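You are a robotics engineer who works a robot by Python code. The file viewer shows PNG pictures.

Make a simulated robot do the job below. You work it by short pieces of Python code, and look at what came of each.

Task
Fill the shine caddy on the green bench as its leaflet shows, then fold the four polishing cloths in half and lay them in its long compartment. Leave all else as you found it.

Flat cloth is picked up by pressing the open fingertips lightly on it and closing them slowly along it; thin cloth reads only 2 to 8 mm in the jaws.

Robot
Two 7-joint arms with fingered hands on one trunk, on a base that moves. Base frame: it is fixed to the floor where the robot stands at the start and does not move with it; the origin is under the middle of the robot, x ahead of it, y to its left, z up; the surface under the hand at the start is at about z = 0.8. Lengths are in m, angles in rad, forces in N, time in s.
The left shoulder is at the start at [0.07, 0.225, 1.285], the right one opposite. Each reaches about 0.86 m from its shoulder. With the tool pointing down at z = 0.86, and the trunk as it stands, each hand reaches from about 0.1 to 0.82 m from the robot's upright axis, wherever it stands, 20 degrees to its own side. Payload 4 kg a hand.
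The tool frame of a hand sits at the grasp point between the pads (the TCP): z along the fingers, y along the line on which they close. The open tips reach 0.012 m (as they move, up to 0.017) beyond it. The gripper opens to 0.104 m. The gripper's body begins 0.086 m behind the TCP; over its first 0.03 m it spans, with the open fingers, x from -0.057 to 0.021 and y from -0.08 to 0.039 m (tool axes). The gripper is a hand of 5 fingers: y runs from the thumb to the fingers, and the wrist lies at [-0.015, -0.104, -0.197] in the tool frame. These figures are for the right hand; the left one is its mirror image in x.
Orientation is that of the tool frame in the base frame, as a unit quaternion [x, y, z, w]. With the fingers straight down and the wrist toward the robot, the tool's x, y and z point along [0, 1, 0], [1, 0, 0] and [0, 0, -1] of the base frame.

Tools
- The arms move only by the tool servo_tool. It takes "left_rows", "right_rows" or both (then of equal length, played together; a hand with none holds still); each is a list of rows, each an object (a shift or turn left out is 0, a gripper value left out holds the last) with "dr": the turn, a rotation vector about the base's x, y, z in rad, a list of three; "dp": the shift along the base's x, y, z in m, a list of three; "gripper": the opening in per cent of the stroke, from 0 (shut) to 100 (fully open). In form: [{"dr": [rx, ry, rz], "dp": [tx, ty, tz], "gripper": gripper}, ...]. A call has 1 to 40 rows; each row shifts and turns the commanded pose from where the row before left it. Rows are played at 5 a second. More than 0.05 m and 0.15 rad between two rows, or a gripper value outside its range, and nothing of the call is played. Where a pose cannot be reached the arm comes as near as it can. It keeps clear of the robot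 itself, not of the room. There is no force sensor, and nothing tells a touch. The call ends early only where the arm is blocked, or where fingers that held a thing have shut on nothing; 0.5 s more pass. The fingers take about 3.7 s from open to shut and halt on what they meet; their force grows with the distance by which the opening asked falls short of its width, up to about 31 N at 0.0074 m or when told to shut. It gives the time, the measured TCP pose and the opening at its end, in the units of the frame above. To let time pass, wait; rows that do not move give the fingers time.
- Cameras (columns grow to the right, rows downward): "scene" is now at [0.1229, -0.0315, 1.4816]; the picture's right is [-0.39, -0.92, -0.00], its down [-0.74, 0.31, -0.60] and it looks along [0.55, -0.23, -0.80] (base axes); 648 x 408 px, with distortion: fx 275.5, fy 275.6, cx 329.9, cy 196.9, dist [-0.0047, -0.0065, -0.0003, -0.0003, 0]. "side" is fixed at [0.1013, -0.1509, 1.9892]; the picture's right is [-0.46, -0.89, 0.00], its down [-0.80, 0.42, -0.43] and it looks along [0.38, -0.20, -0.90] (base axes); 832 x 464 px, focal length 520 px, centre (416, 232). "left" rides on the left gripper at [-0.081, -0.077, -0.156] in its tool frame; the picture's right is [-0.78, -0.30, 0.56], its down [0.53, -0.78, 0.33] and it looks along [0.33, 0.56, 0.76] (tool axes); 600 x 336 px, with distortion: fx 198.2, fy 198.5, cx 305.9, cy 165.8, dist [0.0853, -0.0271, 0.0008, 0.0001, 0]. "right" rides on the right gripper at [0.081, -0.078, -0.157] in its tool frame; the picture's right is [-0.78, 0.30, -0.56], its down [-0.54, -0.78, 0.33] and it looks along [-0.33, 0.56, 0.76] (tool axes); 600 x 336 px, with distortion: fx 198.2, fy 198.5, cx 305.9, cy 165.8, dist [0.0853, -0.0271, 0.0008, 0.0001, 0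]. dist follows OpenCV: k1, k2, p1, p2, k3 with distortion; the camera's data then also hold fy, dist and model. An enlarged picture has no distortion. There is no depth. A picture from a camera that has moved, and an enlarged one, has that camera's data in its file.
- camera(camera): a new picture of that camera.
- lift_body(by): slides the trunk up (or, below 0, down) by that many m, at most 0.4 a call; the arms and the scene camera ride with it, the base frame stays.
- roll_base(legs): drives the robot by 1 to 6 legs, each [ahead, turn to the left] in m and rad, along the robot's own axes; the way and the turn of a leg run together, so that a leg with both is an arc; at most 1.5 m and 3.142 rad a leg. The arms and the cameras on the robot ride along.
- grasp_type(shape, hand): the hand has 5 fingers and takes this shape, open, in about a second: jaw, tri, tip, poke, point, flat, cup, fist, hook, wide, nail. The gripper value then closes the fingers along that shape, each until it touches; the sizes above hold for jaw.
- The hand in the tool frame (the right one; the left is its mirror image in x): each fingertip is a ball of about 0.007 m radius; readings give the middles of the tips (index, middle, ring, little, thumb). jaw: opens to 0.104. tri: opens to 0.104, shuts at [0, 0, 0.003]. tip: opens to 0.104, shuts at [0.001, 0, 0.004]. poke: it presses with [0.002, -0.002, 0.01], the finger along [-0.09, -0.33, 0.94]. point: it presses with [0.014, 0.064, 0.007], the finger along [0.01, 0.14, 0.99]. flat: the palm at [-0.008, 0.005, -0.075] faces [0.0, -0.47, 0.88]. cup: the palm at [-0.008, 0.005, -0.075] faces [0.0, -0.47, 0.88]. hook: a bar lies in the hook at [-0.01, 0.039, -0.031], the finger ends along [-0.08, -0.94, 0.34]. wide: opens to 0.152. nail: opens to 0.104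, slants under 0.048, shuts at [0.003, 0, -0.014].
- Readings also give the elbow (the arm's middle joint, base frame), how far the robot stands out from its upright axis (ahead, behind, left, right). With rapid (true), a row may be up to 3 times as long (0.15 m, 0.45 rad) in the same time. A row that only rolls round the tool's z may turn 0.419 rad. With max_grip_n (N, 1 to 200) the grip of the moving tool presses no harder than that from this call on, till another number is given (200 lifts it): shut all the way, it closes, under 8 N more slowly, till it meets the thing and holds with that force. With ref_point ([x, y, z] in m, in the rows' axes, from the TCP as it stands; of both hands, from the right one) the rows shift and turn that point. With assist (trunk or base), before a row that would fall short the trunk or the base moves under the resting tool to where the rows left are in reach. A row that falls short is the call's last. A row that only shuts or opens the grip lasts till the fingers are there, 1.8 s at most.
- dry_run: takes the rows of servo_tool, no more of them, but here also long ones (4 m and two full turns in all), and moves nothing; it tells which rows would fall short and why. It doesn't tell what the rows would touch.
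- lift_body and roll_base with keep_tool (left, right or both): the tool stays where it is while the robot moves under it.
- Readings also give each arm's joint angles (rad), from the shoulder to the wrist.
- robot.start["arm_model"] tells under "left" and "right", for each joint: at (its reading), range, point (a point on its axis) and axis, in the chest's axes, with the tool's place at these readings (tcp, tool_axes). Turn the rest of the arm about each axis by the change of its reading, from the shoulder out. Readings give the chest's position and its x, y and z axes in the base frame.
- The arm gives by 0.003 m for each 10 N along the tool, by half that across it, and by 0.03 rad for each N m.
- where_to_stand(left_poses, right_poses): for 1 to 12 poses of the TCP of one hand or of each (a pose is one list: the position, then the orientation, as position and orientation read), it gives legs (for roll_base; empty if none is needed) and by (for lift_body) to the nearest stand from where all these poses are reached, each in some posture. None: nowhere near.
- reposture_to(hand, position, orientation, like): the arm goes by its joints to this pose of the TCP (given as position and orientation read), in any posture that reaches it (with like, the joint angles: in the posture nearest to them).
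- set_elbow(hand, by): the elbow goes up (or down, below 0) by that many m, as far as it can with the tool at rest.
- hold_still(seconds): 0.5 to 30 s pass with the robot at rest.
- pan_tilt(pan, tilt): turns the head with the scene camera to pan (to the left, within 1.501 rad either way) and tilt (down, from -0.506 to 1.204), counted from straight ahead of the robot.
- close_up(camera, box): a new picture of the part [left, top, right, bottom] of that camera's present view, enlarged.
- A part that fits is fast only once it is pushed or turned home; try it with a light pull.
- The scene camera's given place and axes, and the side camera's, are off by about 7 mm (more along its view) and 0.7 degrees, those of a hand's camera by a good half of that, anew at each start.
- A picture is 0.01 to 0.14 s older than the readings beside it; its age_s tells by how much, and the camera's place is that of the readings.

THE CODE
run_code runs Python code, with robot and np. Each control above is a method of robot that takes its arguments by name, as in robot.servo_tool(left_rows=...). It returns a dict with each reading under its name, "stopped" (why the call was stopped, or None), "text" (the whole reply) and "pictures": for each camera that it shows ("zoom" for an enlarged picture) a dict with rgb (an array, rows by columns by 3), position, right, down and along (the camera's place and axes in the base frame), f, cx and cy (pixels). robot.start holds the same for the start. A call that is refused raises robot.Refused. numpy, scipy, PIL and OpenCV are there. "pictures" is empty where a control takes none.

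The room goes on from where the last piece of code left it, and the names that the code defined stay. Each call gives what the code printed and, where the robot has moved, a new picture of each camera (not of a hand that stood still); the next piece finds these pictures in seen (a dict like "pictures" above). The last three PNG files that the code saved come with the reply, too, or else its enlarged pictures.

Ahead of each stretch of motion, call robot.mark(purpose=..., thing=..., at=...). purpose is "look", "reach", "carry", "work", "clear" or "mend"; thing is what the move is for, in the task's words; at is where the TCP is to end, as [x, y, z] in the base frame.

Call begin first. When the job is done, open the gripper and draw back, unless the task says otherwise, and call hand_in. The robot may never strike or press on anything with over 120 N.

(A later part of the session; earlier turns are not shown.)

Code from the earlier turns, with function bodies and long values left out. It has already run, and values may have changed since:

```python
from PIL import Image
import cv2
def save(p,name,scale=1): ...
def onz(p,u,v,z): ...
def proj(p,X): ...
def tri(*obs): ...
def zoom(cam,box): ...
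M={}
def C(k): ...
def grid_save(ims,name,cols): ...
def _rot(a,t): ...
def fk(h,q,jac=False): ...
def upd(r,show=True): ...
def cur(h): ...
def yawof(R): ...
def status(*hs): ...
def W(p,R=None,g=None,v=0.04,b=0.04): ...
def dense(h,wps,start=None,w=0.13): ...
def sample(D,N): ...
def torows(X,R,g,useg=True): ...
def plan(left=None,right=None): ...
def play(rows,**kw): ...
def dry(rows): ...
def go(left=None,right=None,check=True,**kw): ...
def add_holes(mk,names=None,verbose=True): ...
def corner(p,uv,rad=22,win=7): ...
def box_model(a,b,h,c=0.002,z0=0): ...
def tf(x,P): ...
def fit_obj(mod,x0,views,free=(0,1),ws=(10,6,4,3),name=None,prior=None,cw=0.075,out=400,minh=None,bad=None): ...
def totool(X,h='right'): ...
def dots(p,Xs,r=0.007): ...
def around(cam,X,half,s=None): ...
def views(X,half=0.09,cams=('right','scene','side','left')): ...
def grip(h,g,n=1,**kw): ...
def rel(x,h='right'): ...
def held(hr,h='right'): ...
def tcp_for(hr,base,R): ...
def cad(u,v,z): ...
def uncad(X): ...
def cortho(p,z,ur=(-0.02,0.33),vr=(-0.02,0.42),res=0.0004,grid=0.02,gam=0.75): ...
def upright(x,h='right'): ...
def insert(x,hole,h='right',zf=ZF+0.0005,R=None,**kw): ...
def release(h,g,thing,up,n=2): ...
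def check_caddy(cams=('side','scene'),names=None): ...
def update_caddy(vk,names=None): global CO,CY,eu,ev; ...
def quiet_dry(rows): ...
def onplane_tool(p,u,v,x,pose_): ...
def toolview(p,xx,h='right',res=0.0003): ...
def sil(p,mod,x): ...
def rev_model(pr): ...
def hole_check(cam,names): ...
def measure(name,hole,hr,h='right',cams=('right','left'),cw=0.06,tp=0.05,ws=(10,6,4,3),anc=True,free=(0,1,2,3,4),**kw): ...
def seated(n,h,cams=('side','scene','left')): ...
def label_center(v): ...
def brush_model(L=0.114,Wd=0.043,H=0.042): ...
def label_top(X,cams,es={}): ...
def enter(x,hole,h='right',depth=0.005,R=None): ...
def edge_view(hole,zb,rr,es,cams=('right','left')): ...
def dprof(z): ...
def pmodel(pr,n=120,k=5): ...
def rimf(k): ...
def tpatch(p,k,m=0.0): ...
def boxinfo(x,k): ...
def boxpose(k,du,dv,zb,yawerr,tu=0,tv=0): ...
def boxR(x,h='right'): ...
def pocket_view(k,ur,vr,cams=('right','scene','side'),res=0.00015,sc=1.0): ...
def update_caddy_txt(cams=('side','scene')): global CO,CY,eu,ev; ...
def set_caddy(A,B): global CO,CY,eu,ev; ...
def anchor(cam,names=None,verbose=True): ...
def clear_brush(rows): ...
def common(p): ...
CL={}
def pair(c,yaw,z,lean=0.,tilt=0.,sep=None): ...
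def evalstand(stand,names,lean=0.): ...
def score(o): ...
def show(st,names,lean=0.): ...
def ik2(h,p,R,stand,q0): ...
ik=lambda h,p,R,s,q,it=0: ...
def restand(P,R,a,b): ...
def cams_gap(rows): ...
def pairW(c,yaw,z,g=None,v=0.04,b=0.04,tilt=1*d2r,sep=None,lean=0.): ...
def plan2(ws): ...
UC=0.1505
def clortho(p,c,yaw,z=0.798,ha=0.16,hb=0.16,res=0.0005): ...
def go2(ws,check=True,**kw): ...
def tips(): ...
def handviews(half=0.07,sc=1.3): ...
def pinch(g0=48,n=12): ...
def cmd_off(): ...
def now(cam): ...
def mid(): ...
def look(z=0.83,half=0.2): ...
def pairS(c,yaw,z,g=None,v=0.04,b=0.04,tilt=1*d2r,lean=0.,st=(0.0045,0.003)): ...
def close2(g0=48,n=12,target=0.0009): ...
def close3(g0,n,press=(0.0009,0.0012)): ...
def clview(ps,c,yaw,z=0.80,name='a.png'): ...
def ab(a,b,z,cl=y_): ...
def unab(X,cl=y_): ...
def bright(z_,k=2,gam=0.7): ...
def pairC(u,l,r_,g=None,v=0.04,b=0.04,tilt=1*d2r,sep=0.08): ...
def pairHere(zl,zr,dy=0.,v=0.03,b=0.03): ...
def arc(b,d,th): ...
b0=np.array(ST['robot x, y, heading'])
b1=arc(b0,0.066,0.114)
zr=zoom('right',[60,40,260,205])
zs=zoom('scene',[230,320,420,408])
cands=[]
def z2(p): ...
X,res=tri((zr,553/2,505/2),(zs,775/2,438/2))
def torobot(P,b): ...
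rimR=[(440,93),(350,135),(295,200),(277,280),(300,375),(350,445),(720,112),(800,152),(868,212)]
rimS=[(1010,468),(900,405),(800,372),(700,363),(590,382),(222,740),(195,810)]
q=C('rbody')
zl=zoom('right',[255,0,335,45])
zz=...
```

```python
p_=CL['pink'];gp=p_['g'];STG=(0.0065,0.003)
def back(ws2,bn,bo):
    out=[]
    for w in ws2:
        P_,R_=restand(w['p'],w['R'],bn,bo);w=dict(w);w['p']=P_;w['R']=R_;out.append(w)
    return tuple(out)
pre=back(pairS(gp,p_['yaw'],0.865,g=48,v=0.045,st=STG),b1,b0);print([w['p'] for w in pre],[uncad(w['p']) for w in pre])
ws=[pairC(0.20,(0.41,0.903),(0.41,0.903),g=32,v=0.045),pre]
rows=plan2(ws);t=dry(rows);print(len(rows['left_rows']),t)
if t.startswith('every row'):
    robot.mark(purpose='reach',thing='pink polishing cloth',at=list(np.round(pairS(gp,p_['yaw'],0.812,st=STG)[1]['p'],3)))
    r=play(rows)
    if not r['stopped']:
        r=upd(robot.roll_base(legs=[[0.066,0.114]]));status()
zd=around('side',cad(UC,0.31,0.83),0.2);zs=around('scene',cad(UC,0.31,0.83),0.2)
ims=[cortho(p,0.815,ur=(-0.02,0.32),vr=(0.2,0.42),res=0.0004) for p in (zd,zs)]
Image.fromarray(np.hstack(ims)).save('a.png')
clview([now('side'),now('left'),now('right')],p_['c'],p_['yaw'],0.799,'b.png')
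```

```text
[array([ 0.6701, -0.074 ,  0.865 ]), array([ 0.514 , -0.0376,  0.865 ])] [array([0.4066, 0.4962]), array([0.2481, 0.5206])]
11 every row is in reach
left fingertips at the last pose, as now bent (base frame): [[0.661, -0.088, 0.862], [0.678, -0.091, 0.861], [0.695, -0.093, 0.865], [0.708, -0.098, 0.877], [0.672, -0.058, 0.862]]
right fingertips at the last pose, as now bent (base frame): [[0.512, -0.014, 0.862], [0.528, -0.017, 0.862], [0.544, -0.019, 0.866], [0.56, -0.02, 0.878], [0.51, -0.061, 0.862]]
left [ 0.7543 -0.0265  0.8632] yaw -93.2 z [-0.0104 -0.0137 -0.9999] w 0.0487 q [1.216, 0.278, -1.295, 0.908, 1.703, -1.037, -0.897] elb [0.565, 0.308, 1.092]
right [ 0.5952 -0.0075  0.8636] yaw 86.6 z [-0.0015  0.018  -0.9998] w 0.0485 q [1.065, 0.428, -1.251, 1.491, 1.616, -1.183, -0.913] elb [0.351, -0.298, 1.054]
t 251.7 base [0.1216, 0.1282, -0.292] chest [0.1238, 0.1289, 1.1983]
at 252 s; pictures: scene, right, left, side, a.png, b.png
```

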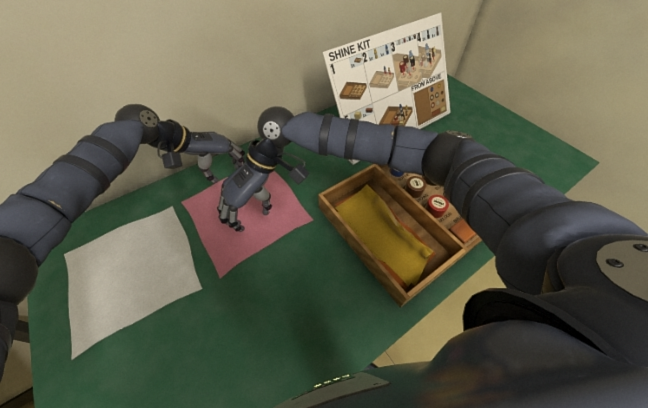

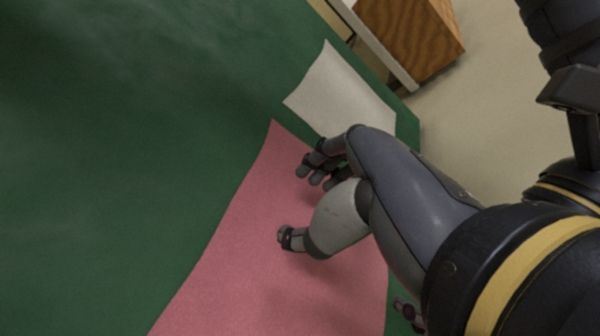

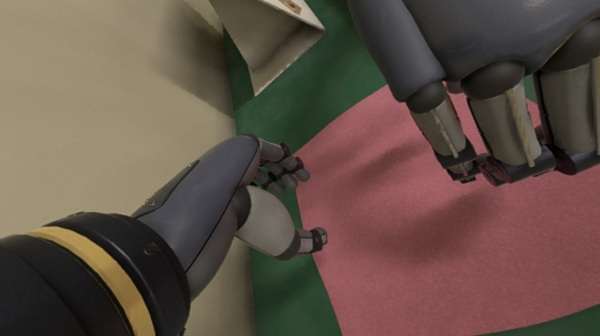

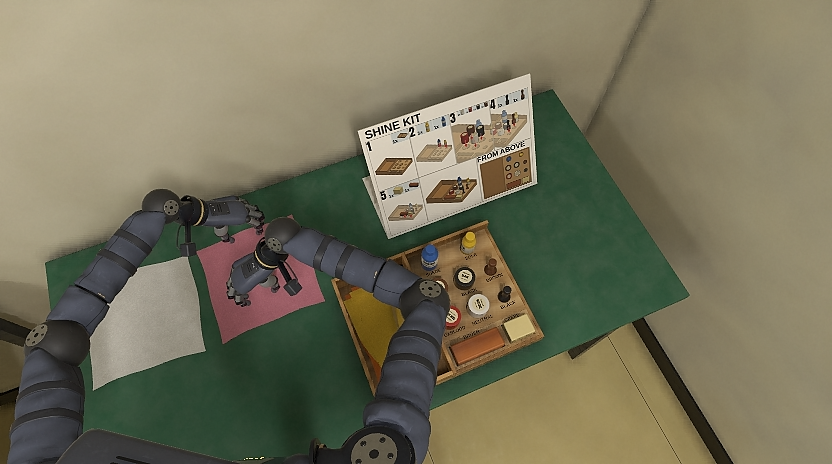

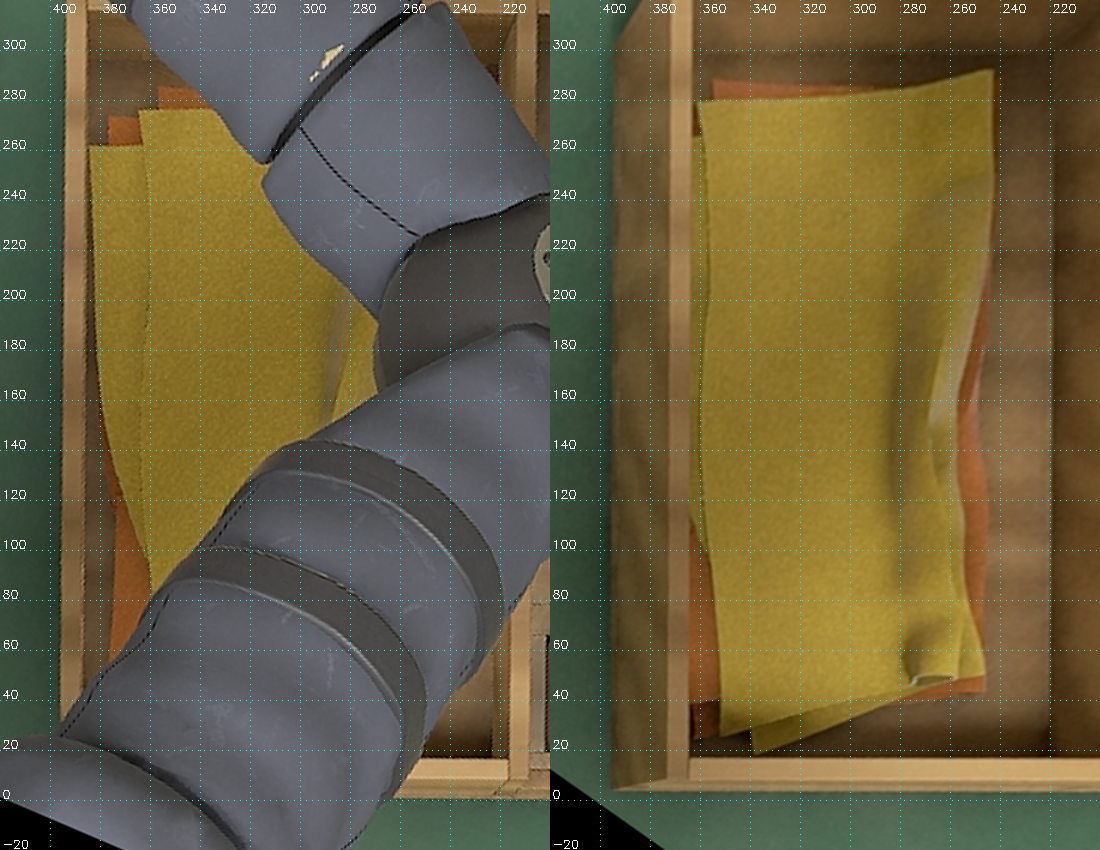

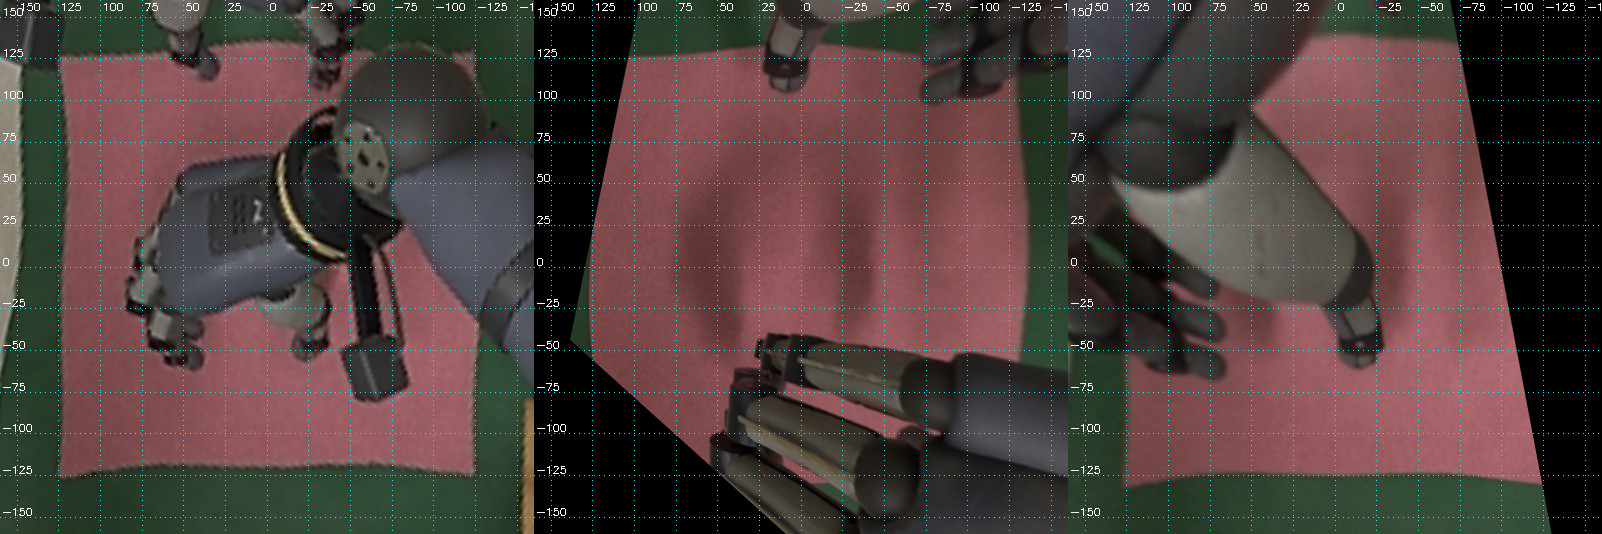

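```python
off=cmd_off();print(off)
def descend(cl,g_,st,zl=0.8095,zr=0.817):
    off=cmd_off();A=pairS(g_,cl['yaw'],0.83,g=48,v=0.02,b=0.015,st=st);B=pairS(g_,cl['yaw'],0.817,g=48,v=0.01,b=0.005,st=st);Cc=pairS(g_,cl['yaw'],0.817,g=48,v=0.004,st=st)
    Cc[0]['p'][2]=zl;Cc[1]['p'][2]=zr-0.0001
    for w in (A,B,Cc):
        w[0]['p']=w[0]['p']-off['left'];w[1]['p']=w[1]['p']-off['right']
    return [A,B,Cc]
ws=descend(p_,gp,STG)
r=go2(ws);tips();print(cmd_off());status()
print(unab(cur('left')[0],p_),unab(cur('right')[0],p_))
```

```text
{'left': array([-0.0016,  0.0013,  0.0022]), 'right': array([-0.0021,  0.0015,  0.0018])}
left [ 0.7535 -0.0264  0.8122] w 0.0494 tip bottoms [0.8013 0.8022 0.8054 0.8181 0.8018] y [ 0.0323  0.0323  0.0325  0.0354 -0.0335]
right [ 0.5947 -0.0077  0.8165] w 0.0485 tip bottoms [0.8057 0.8064 0.8102 0.822  0.806 ] y [ 0.0312  0.0316  0.0315  0.0339 -0.0334]
chest [0.1204, 0.1304, 1.1985] t 253.5
{'left': array([ 0.0007,  0.0006, -0.0028]), 'right': array([ 0.0004,  0.0005, -0.0001])}
left [ 0.7535 -0.0264  0.8122] yaw -93.2 z [ 0.0015 -0.018  -0.9998] w 0.0494 q [1.138, 0.216, -1.271, 0.775, 1.695, -0.984, -1.021] elb [0.553, 0.291, 1.067]
right [ 0.5947 -0.0077  0.8165] yaw 86.6 z [ 0.0005  0.016  -0.9999] w 0.0485 q [0.993, 0.4, -1.265, 1.403, 1.588, -1.133, -1.005] elb [0.345, -0.287, 1.033]
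t 253.5 base [0.1213, 0.1283, -0.292] chest [0.1204, 0.1304, 1.1985]
[ 0.0833 -0.0088  0.8122] [-0.0763  0.001   0.8165]
at 253 s; pictures: scene, right, left, side
```

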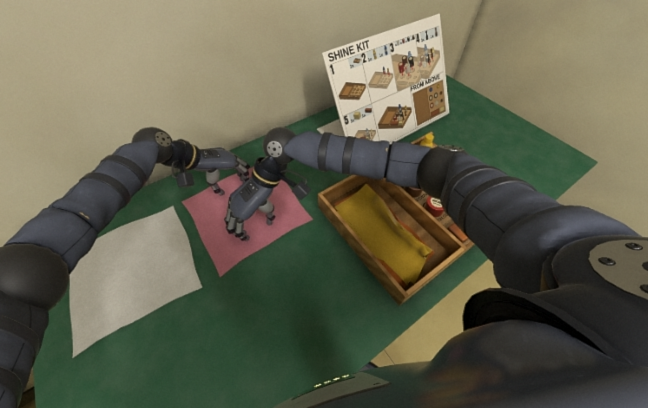

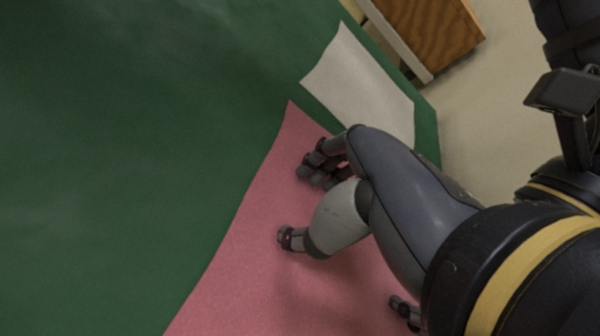

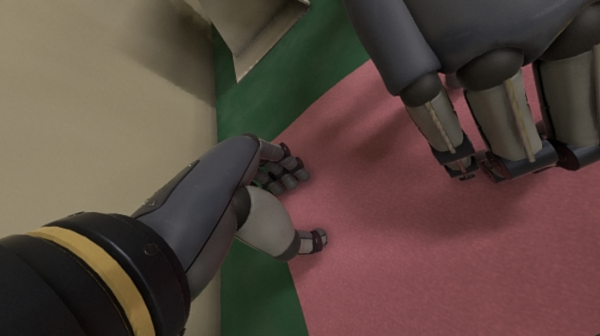

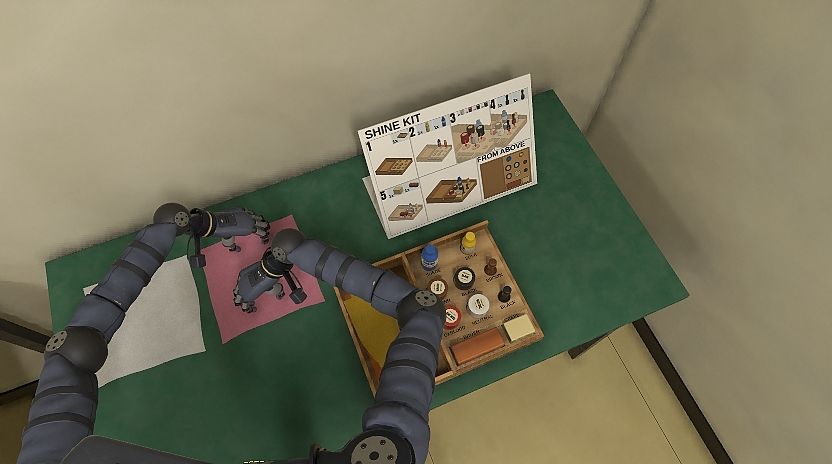

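```python
robot.mark(purpose='work',thing='pink polishing cloth',at=list(np.round(cur('left')[0],3)))
def shut(h,n=11,ease=0.00011):
    return play({h+'_rows':[{'dp':[0,0,ease],'gripper':0} for _ in range(n)]+[{'gripper':0}]})
r=shut('left');tips();print(cmd_off())
def pinchview(cl):
    ims=[]
    for h in ('left','right'):
        z_=around(h,cur(h)[0],0.06);im=(255*(z_['rgb']/255.)**0.7).astype(np.uint8);ims.append(cv2.resize(im,(900,504),interpolation=cv2.INTER_CUBIC))
    grid_save(ims,'a.png',2)
    clview([around('side',np.r_[cl['c'],0.8],0.2),now('left'),now('right')],cl['c'],cl['yaw'],0.799,'b.png')
pinchview(p_)
```

```text
left [ 0.7537 -0.0255  0.8126] w 0.0 tip bottoms [0.8029 0.8025 0.8053 0.818  0.8036] y [-0.001  -0.0035  0.      0.0017 -0.0144]
right [ 0.5946 -0.0076  0.8168] w 0.0485 tip bottoms [0.806  0.8067 0.8105 0.8223 0.8063] y [ 0.0312  0.0316  0.0315  0.0339 -0.0334]
chest [0.1202, 0.1308, 1.1984] t 258.0
{'left': array([ 0.0003, -0.0009, -0.0026]), 'right': array([ 0.0005,  0.0004, -0.0004])}
at 258 s; pictures: scene, left, side, a.png, b.png
```

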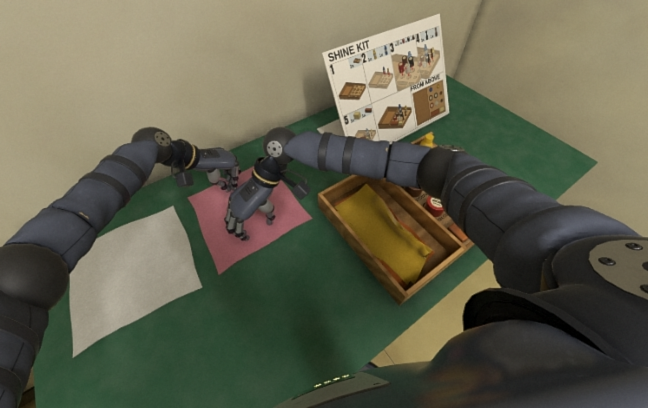

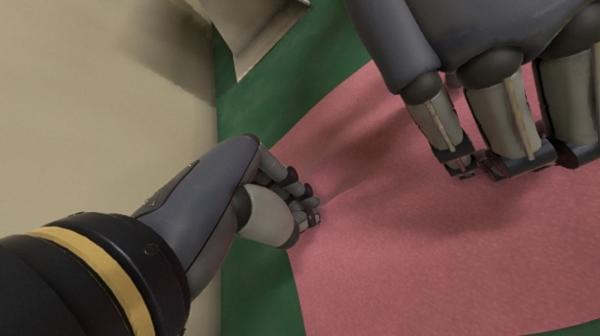

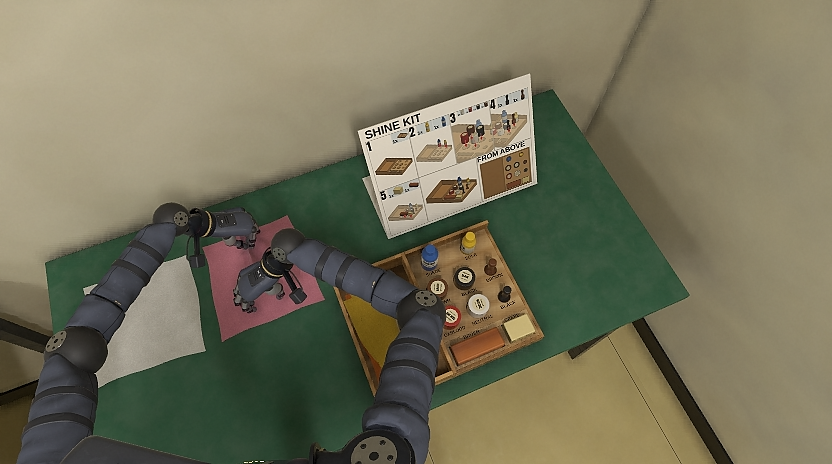

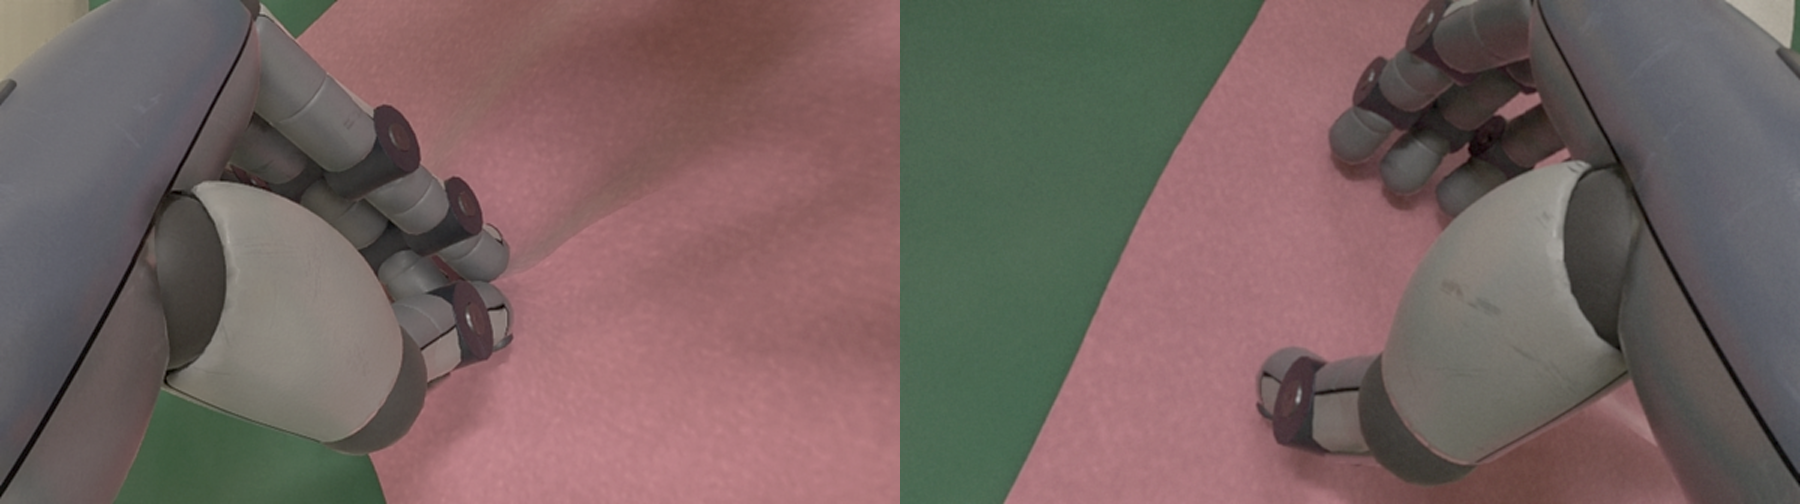

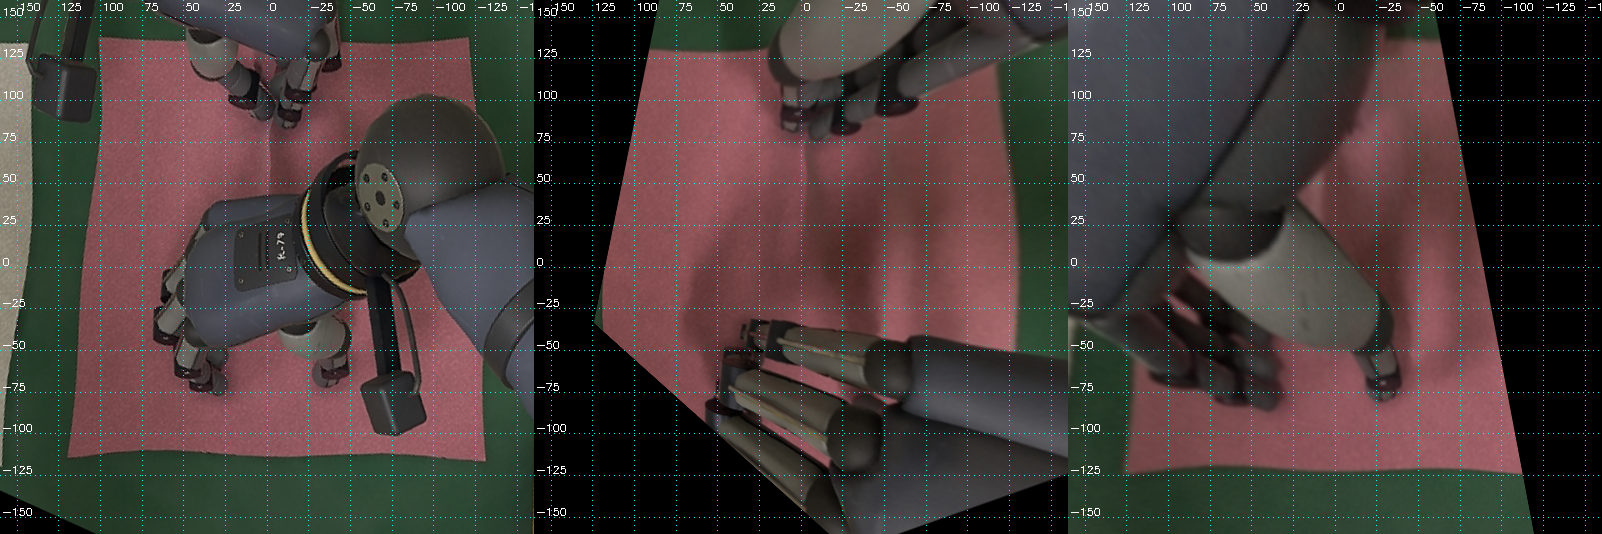

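```python
ep=np.r_[np.cos(p_['yaw']),np.sin(p_['yaw']),0];np_=np.r_[-ep[1],ep[0],0]
rows=[{'dp':list(np.array([0,0,d])-ep*d*0.1)} for d in (0.007,0.012,0.015,0.011)]
r=play({'left_rows':rows});tips()
def pinchview(cl,half=0.09):
    ims=[]
    for h in ('left','right'):
        z_=around(h,cur(h)[0],half);im=(255*(z_['rgb']/255.)**0.7).astype(np.uint8);ims.append(cv2.resize(im,(900,504),interpolation=cv2.INTER_CUBIC))
    grid_save(ims,'a.png',2)
    clview([now('side'),now('left'),now('right')],cl['c'],cl['yaw'],0.799,'b.png')
    z_=around('side',np.r_[cl['c'],0.8],0.16);save(z_,'c.png',1.5)
pinchview(p_)
```

```text
left [ 0.7498 -0.025   0.8551] w 0.0 tip bottoms [0.8457 0.8461 0.8478 0.8605 0.8461] y [ 0.0002 -0.0042  0.      0.0017 -0.0144]
right [ 0.5951 -0.0079  0.8165] w 0.0485 tip bottoms [0.8057 0.8064 0.8102 0.822  0.806 ] y [ 0.0312  0.0316  0.0315  0.0339 -0.0334]
chest [0.1209, 0.1304, 1.1985] t 259.3
at 259 s; pictures: scene, left, side, a.png, b.png, c.png
```

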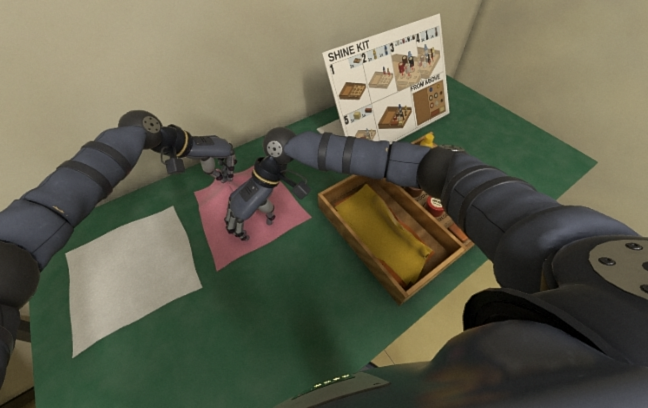

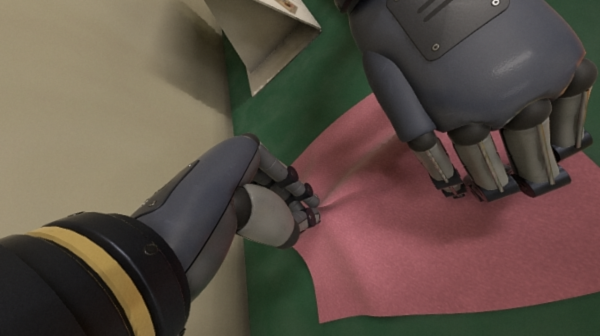

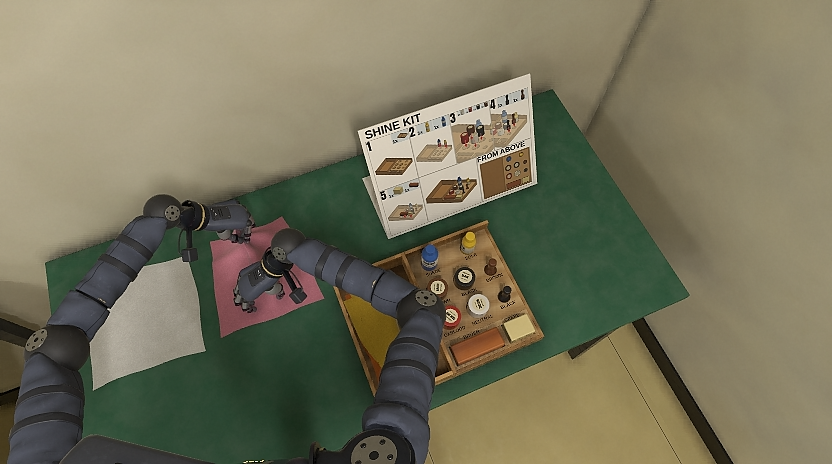

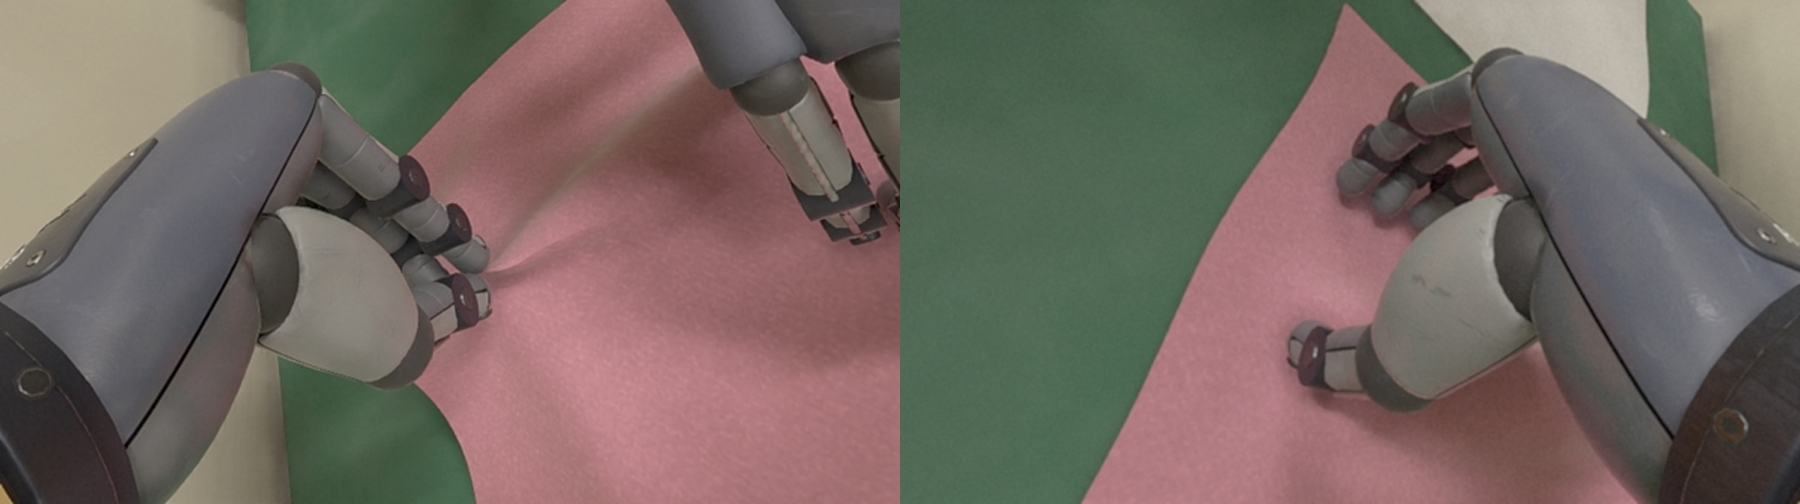

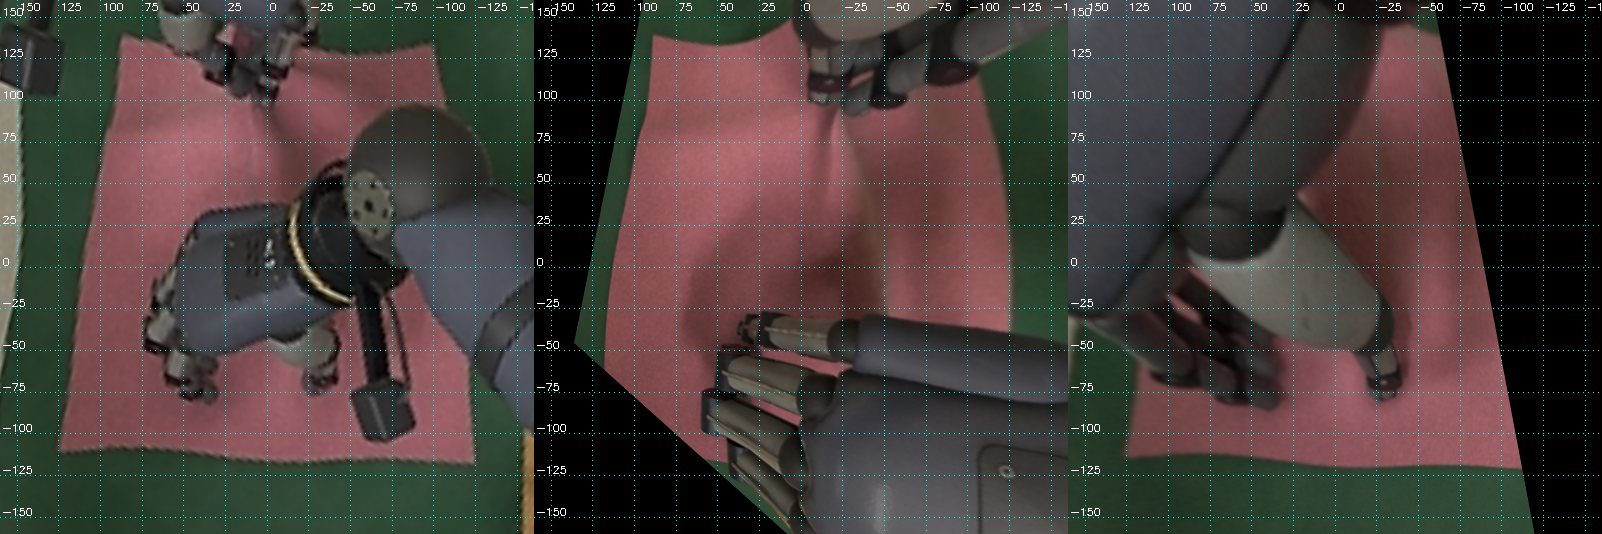

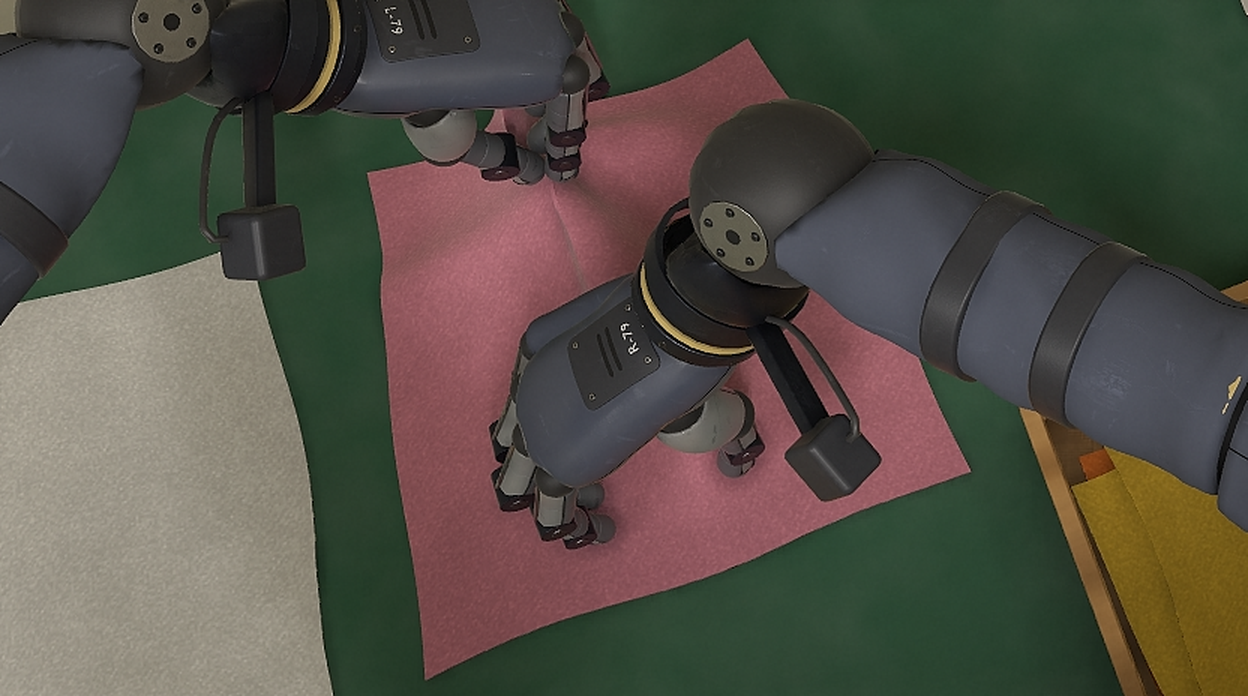

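```python
p,R=cur('right');off=cmd_off()['right'];tgt=ab(-0.072,0.009,0.8095,p_);d=tgt-(p+off);print(d)
rows=[{'dp':[d[0]*0.5,d[1]*0.5,-0.0003]},{'dp':[d[0]*0.5,d[1]*0.5,-0.0007]},{'dp':[0,0,(d[2]+0.001)*0.6]},{'dp':[0,0,(d[2]+0.001)*0.4]}]
r=play({'right_rows':rows});tips();print(cmd_off())
po=-cmd_off()['right'][2]
if 0.002<po<0.0042:
    r=shut('right');tips();print(cmd_off())
pinchview(p_,0.07)
```

```text
[ 0.0043  0.0072 -0.0069]
left [ 0.7489 -0.0253  0.8557] w 0.0 tip bottoms [0.8463 0.8467 0.8484 0.8611 0.8467] y [ 0.0002 -0.0042  0.      0.0017 -0.0144]
right [0.5996 0.0001 0.8125] w 0.049 tip bottoms [0.8016 0.8024 0.8062 0.8181 0.802 ] y [ 0.0312  0.0316  0.0315  0.0339 -0.0334]
chest [0.1203, 0.1305, 1.1987] t 260.4
{'left': array([ 0.0003, -0.0004, -0.0009]), 'right': array([-0.0003, -0.0001, -0.0031])}
left [ 0.7482 -0.0253  0.8549] w 0.0 tip bottoms [0.8455 0.8459 0.8476 0.8603 0.8456] y [ 0.0002 -0.0042  0.      0.0017 -0.0134]
right [0.5994 0.0005 0.813 ] w 0.0 tip bottoms [0.8017 0.8011 0.8047 0.8182 0.8062] y [ 0.0086  0.0013  0.0003  0.0015 -0.0021]
chest [0.1205, 0.1304, 1.1985] t 265.2
{'left': array([ 0.0008, -0.0004,  0.    ]), 'right': array([ 0.0002, -0.0007, -0.0018])}
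at 265 s; pictures: scene, right, side, a.png, b.png, c.png
```

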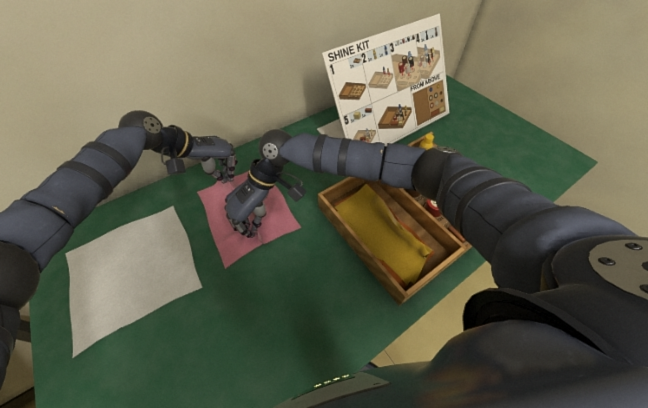

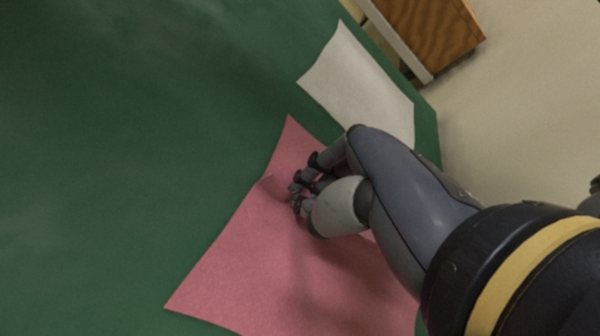

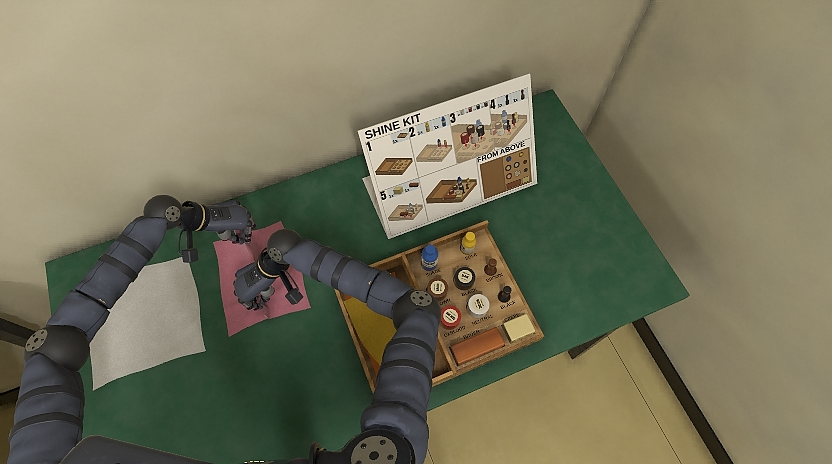

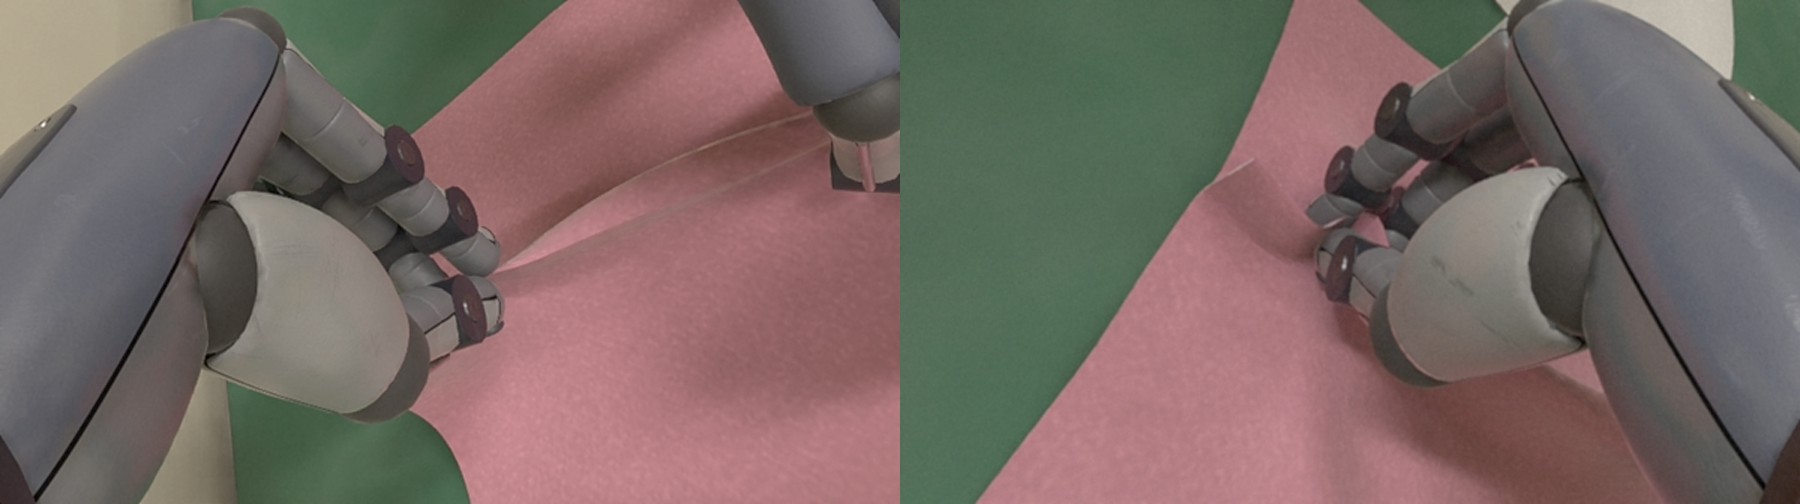

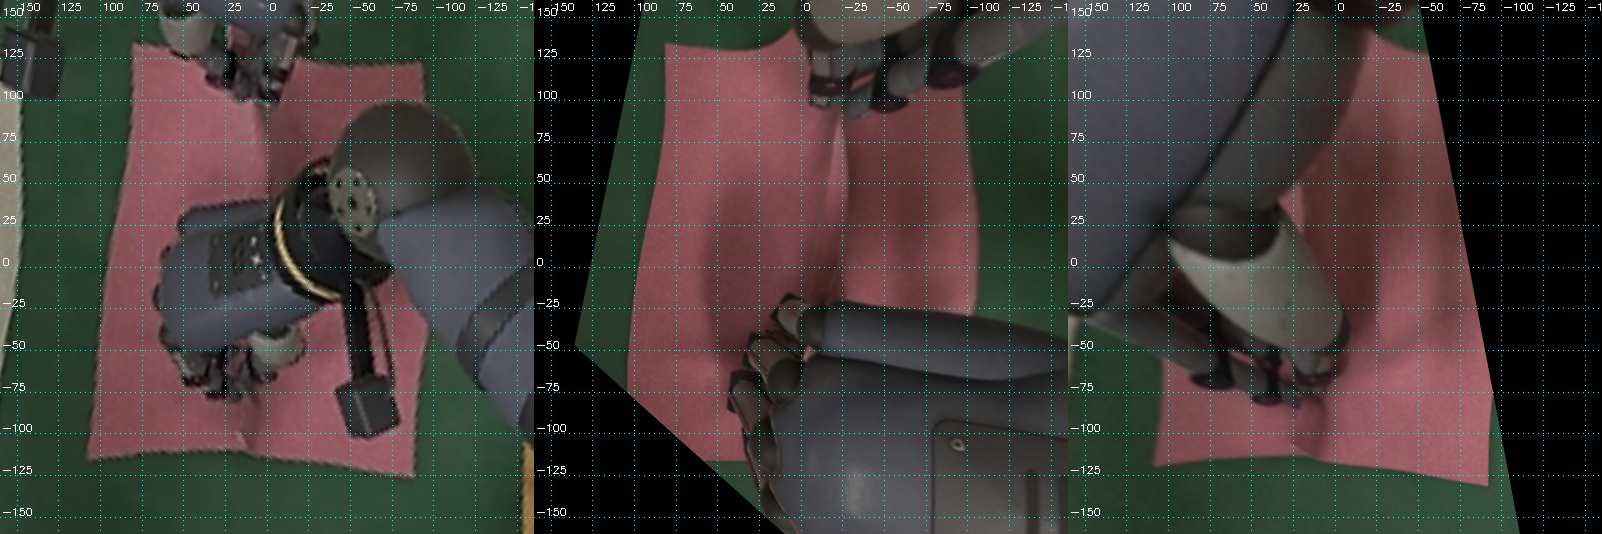

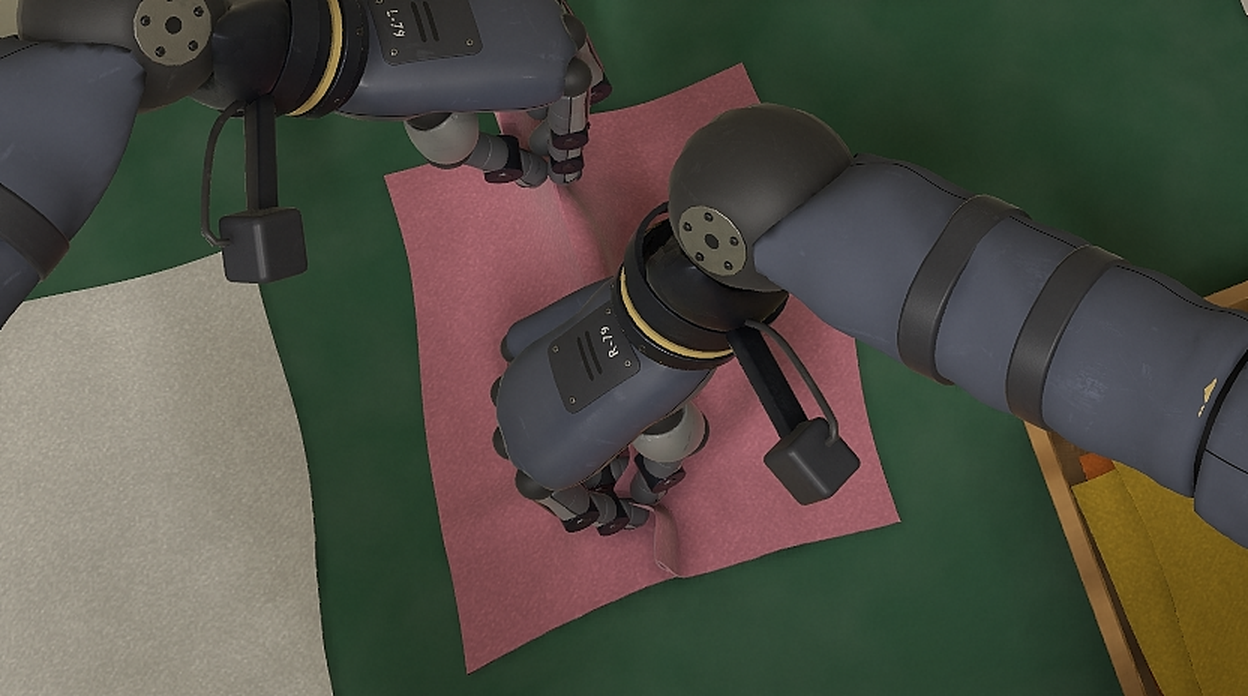

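```python
pl_,Rl=cur('left');pr_,Rr=cur('right');off=cmd_off()
ws=[(W(pl_+[0.002,0,0.02],Rl,None,0.014,0.02),W(pr_+[-0.002,0,0.043],Rr,None,0.014,0.02))]
r=go2(ws);tips();pinchview(p_,0.12)
def carry(U,S,cl,dl=0.018,zl=0.945,zr=0.926):
    off=cmd_off()
    ws=[pairHere(zl-0.004,zr-0.004,v=0.025,b=0.025),pairC(U+0.03,(0.535,zl),(0.535,zr),v=0.045,sep=S),pairC(U,(0.455,zl-0.01),(0.46,zr-0.008),v=0.035,sep=S,b=0.03),pairC(U,(0.366,0.914),(0.376,0.90),v=0.03,sep=S),pairC(U,(0.305,0.88),(0.32,0.872),v=0.02,sep=S)]
    for w in ws: w[0]['p']=w[0]['p']-off['left'];w[1]['p']=w[1]['p']-off['right']
    return ws
ws=carry(0.149,0.079,p_);rows=plan2(ws);print(len(rows['left_rows']),dry(rows))
```

```text
left [ 0.7499 -0.0259  0.8753] w 0.0 tip bottoms [0.8659 0.8663 0.8679 0.8807 0.866 ] y [ 0.0002 -0.0042  0.      0.0017 -0.0134]
right [ 0.5975 -0.0007  0.8536] w 0.0 tip bottoms [0.8423 0.8416 0.8452 0.8586 0.8468] y [ 0.0086  0.0013  0.0003  0.0015 -0.0021]
chest [0.121, 0.1303, 1.1985] t 266.6
19 every row is in reach
left fingertips at the last pose, as now bent (base frame): [[0.472, -0.25, 0.877], [0.489, -0.248, 0.878], [0.506, -0.253, 0.88], [0.521, -0.256, 0.892], [0.478, -0.238, 0.878]]
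right fingertips at the last pose, as now bent (base frame): [[0.314, -0.216, 0.867], [0.332, -0.223, 0.866], [0.349, -0.226, 0.87], [0.364, -0.226, 0.883], [0.32, -0.226, 0.872]]
at 267 s; pictures: scene, right, left, side, a.png, b.png, c.png
```

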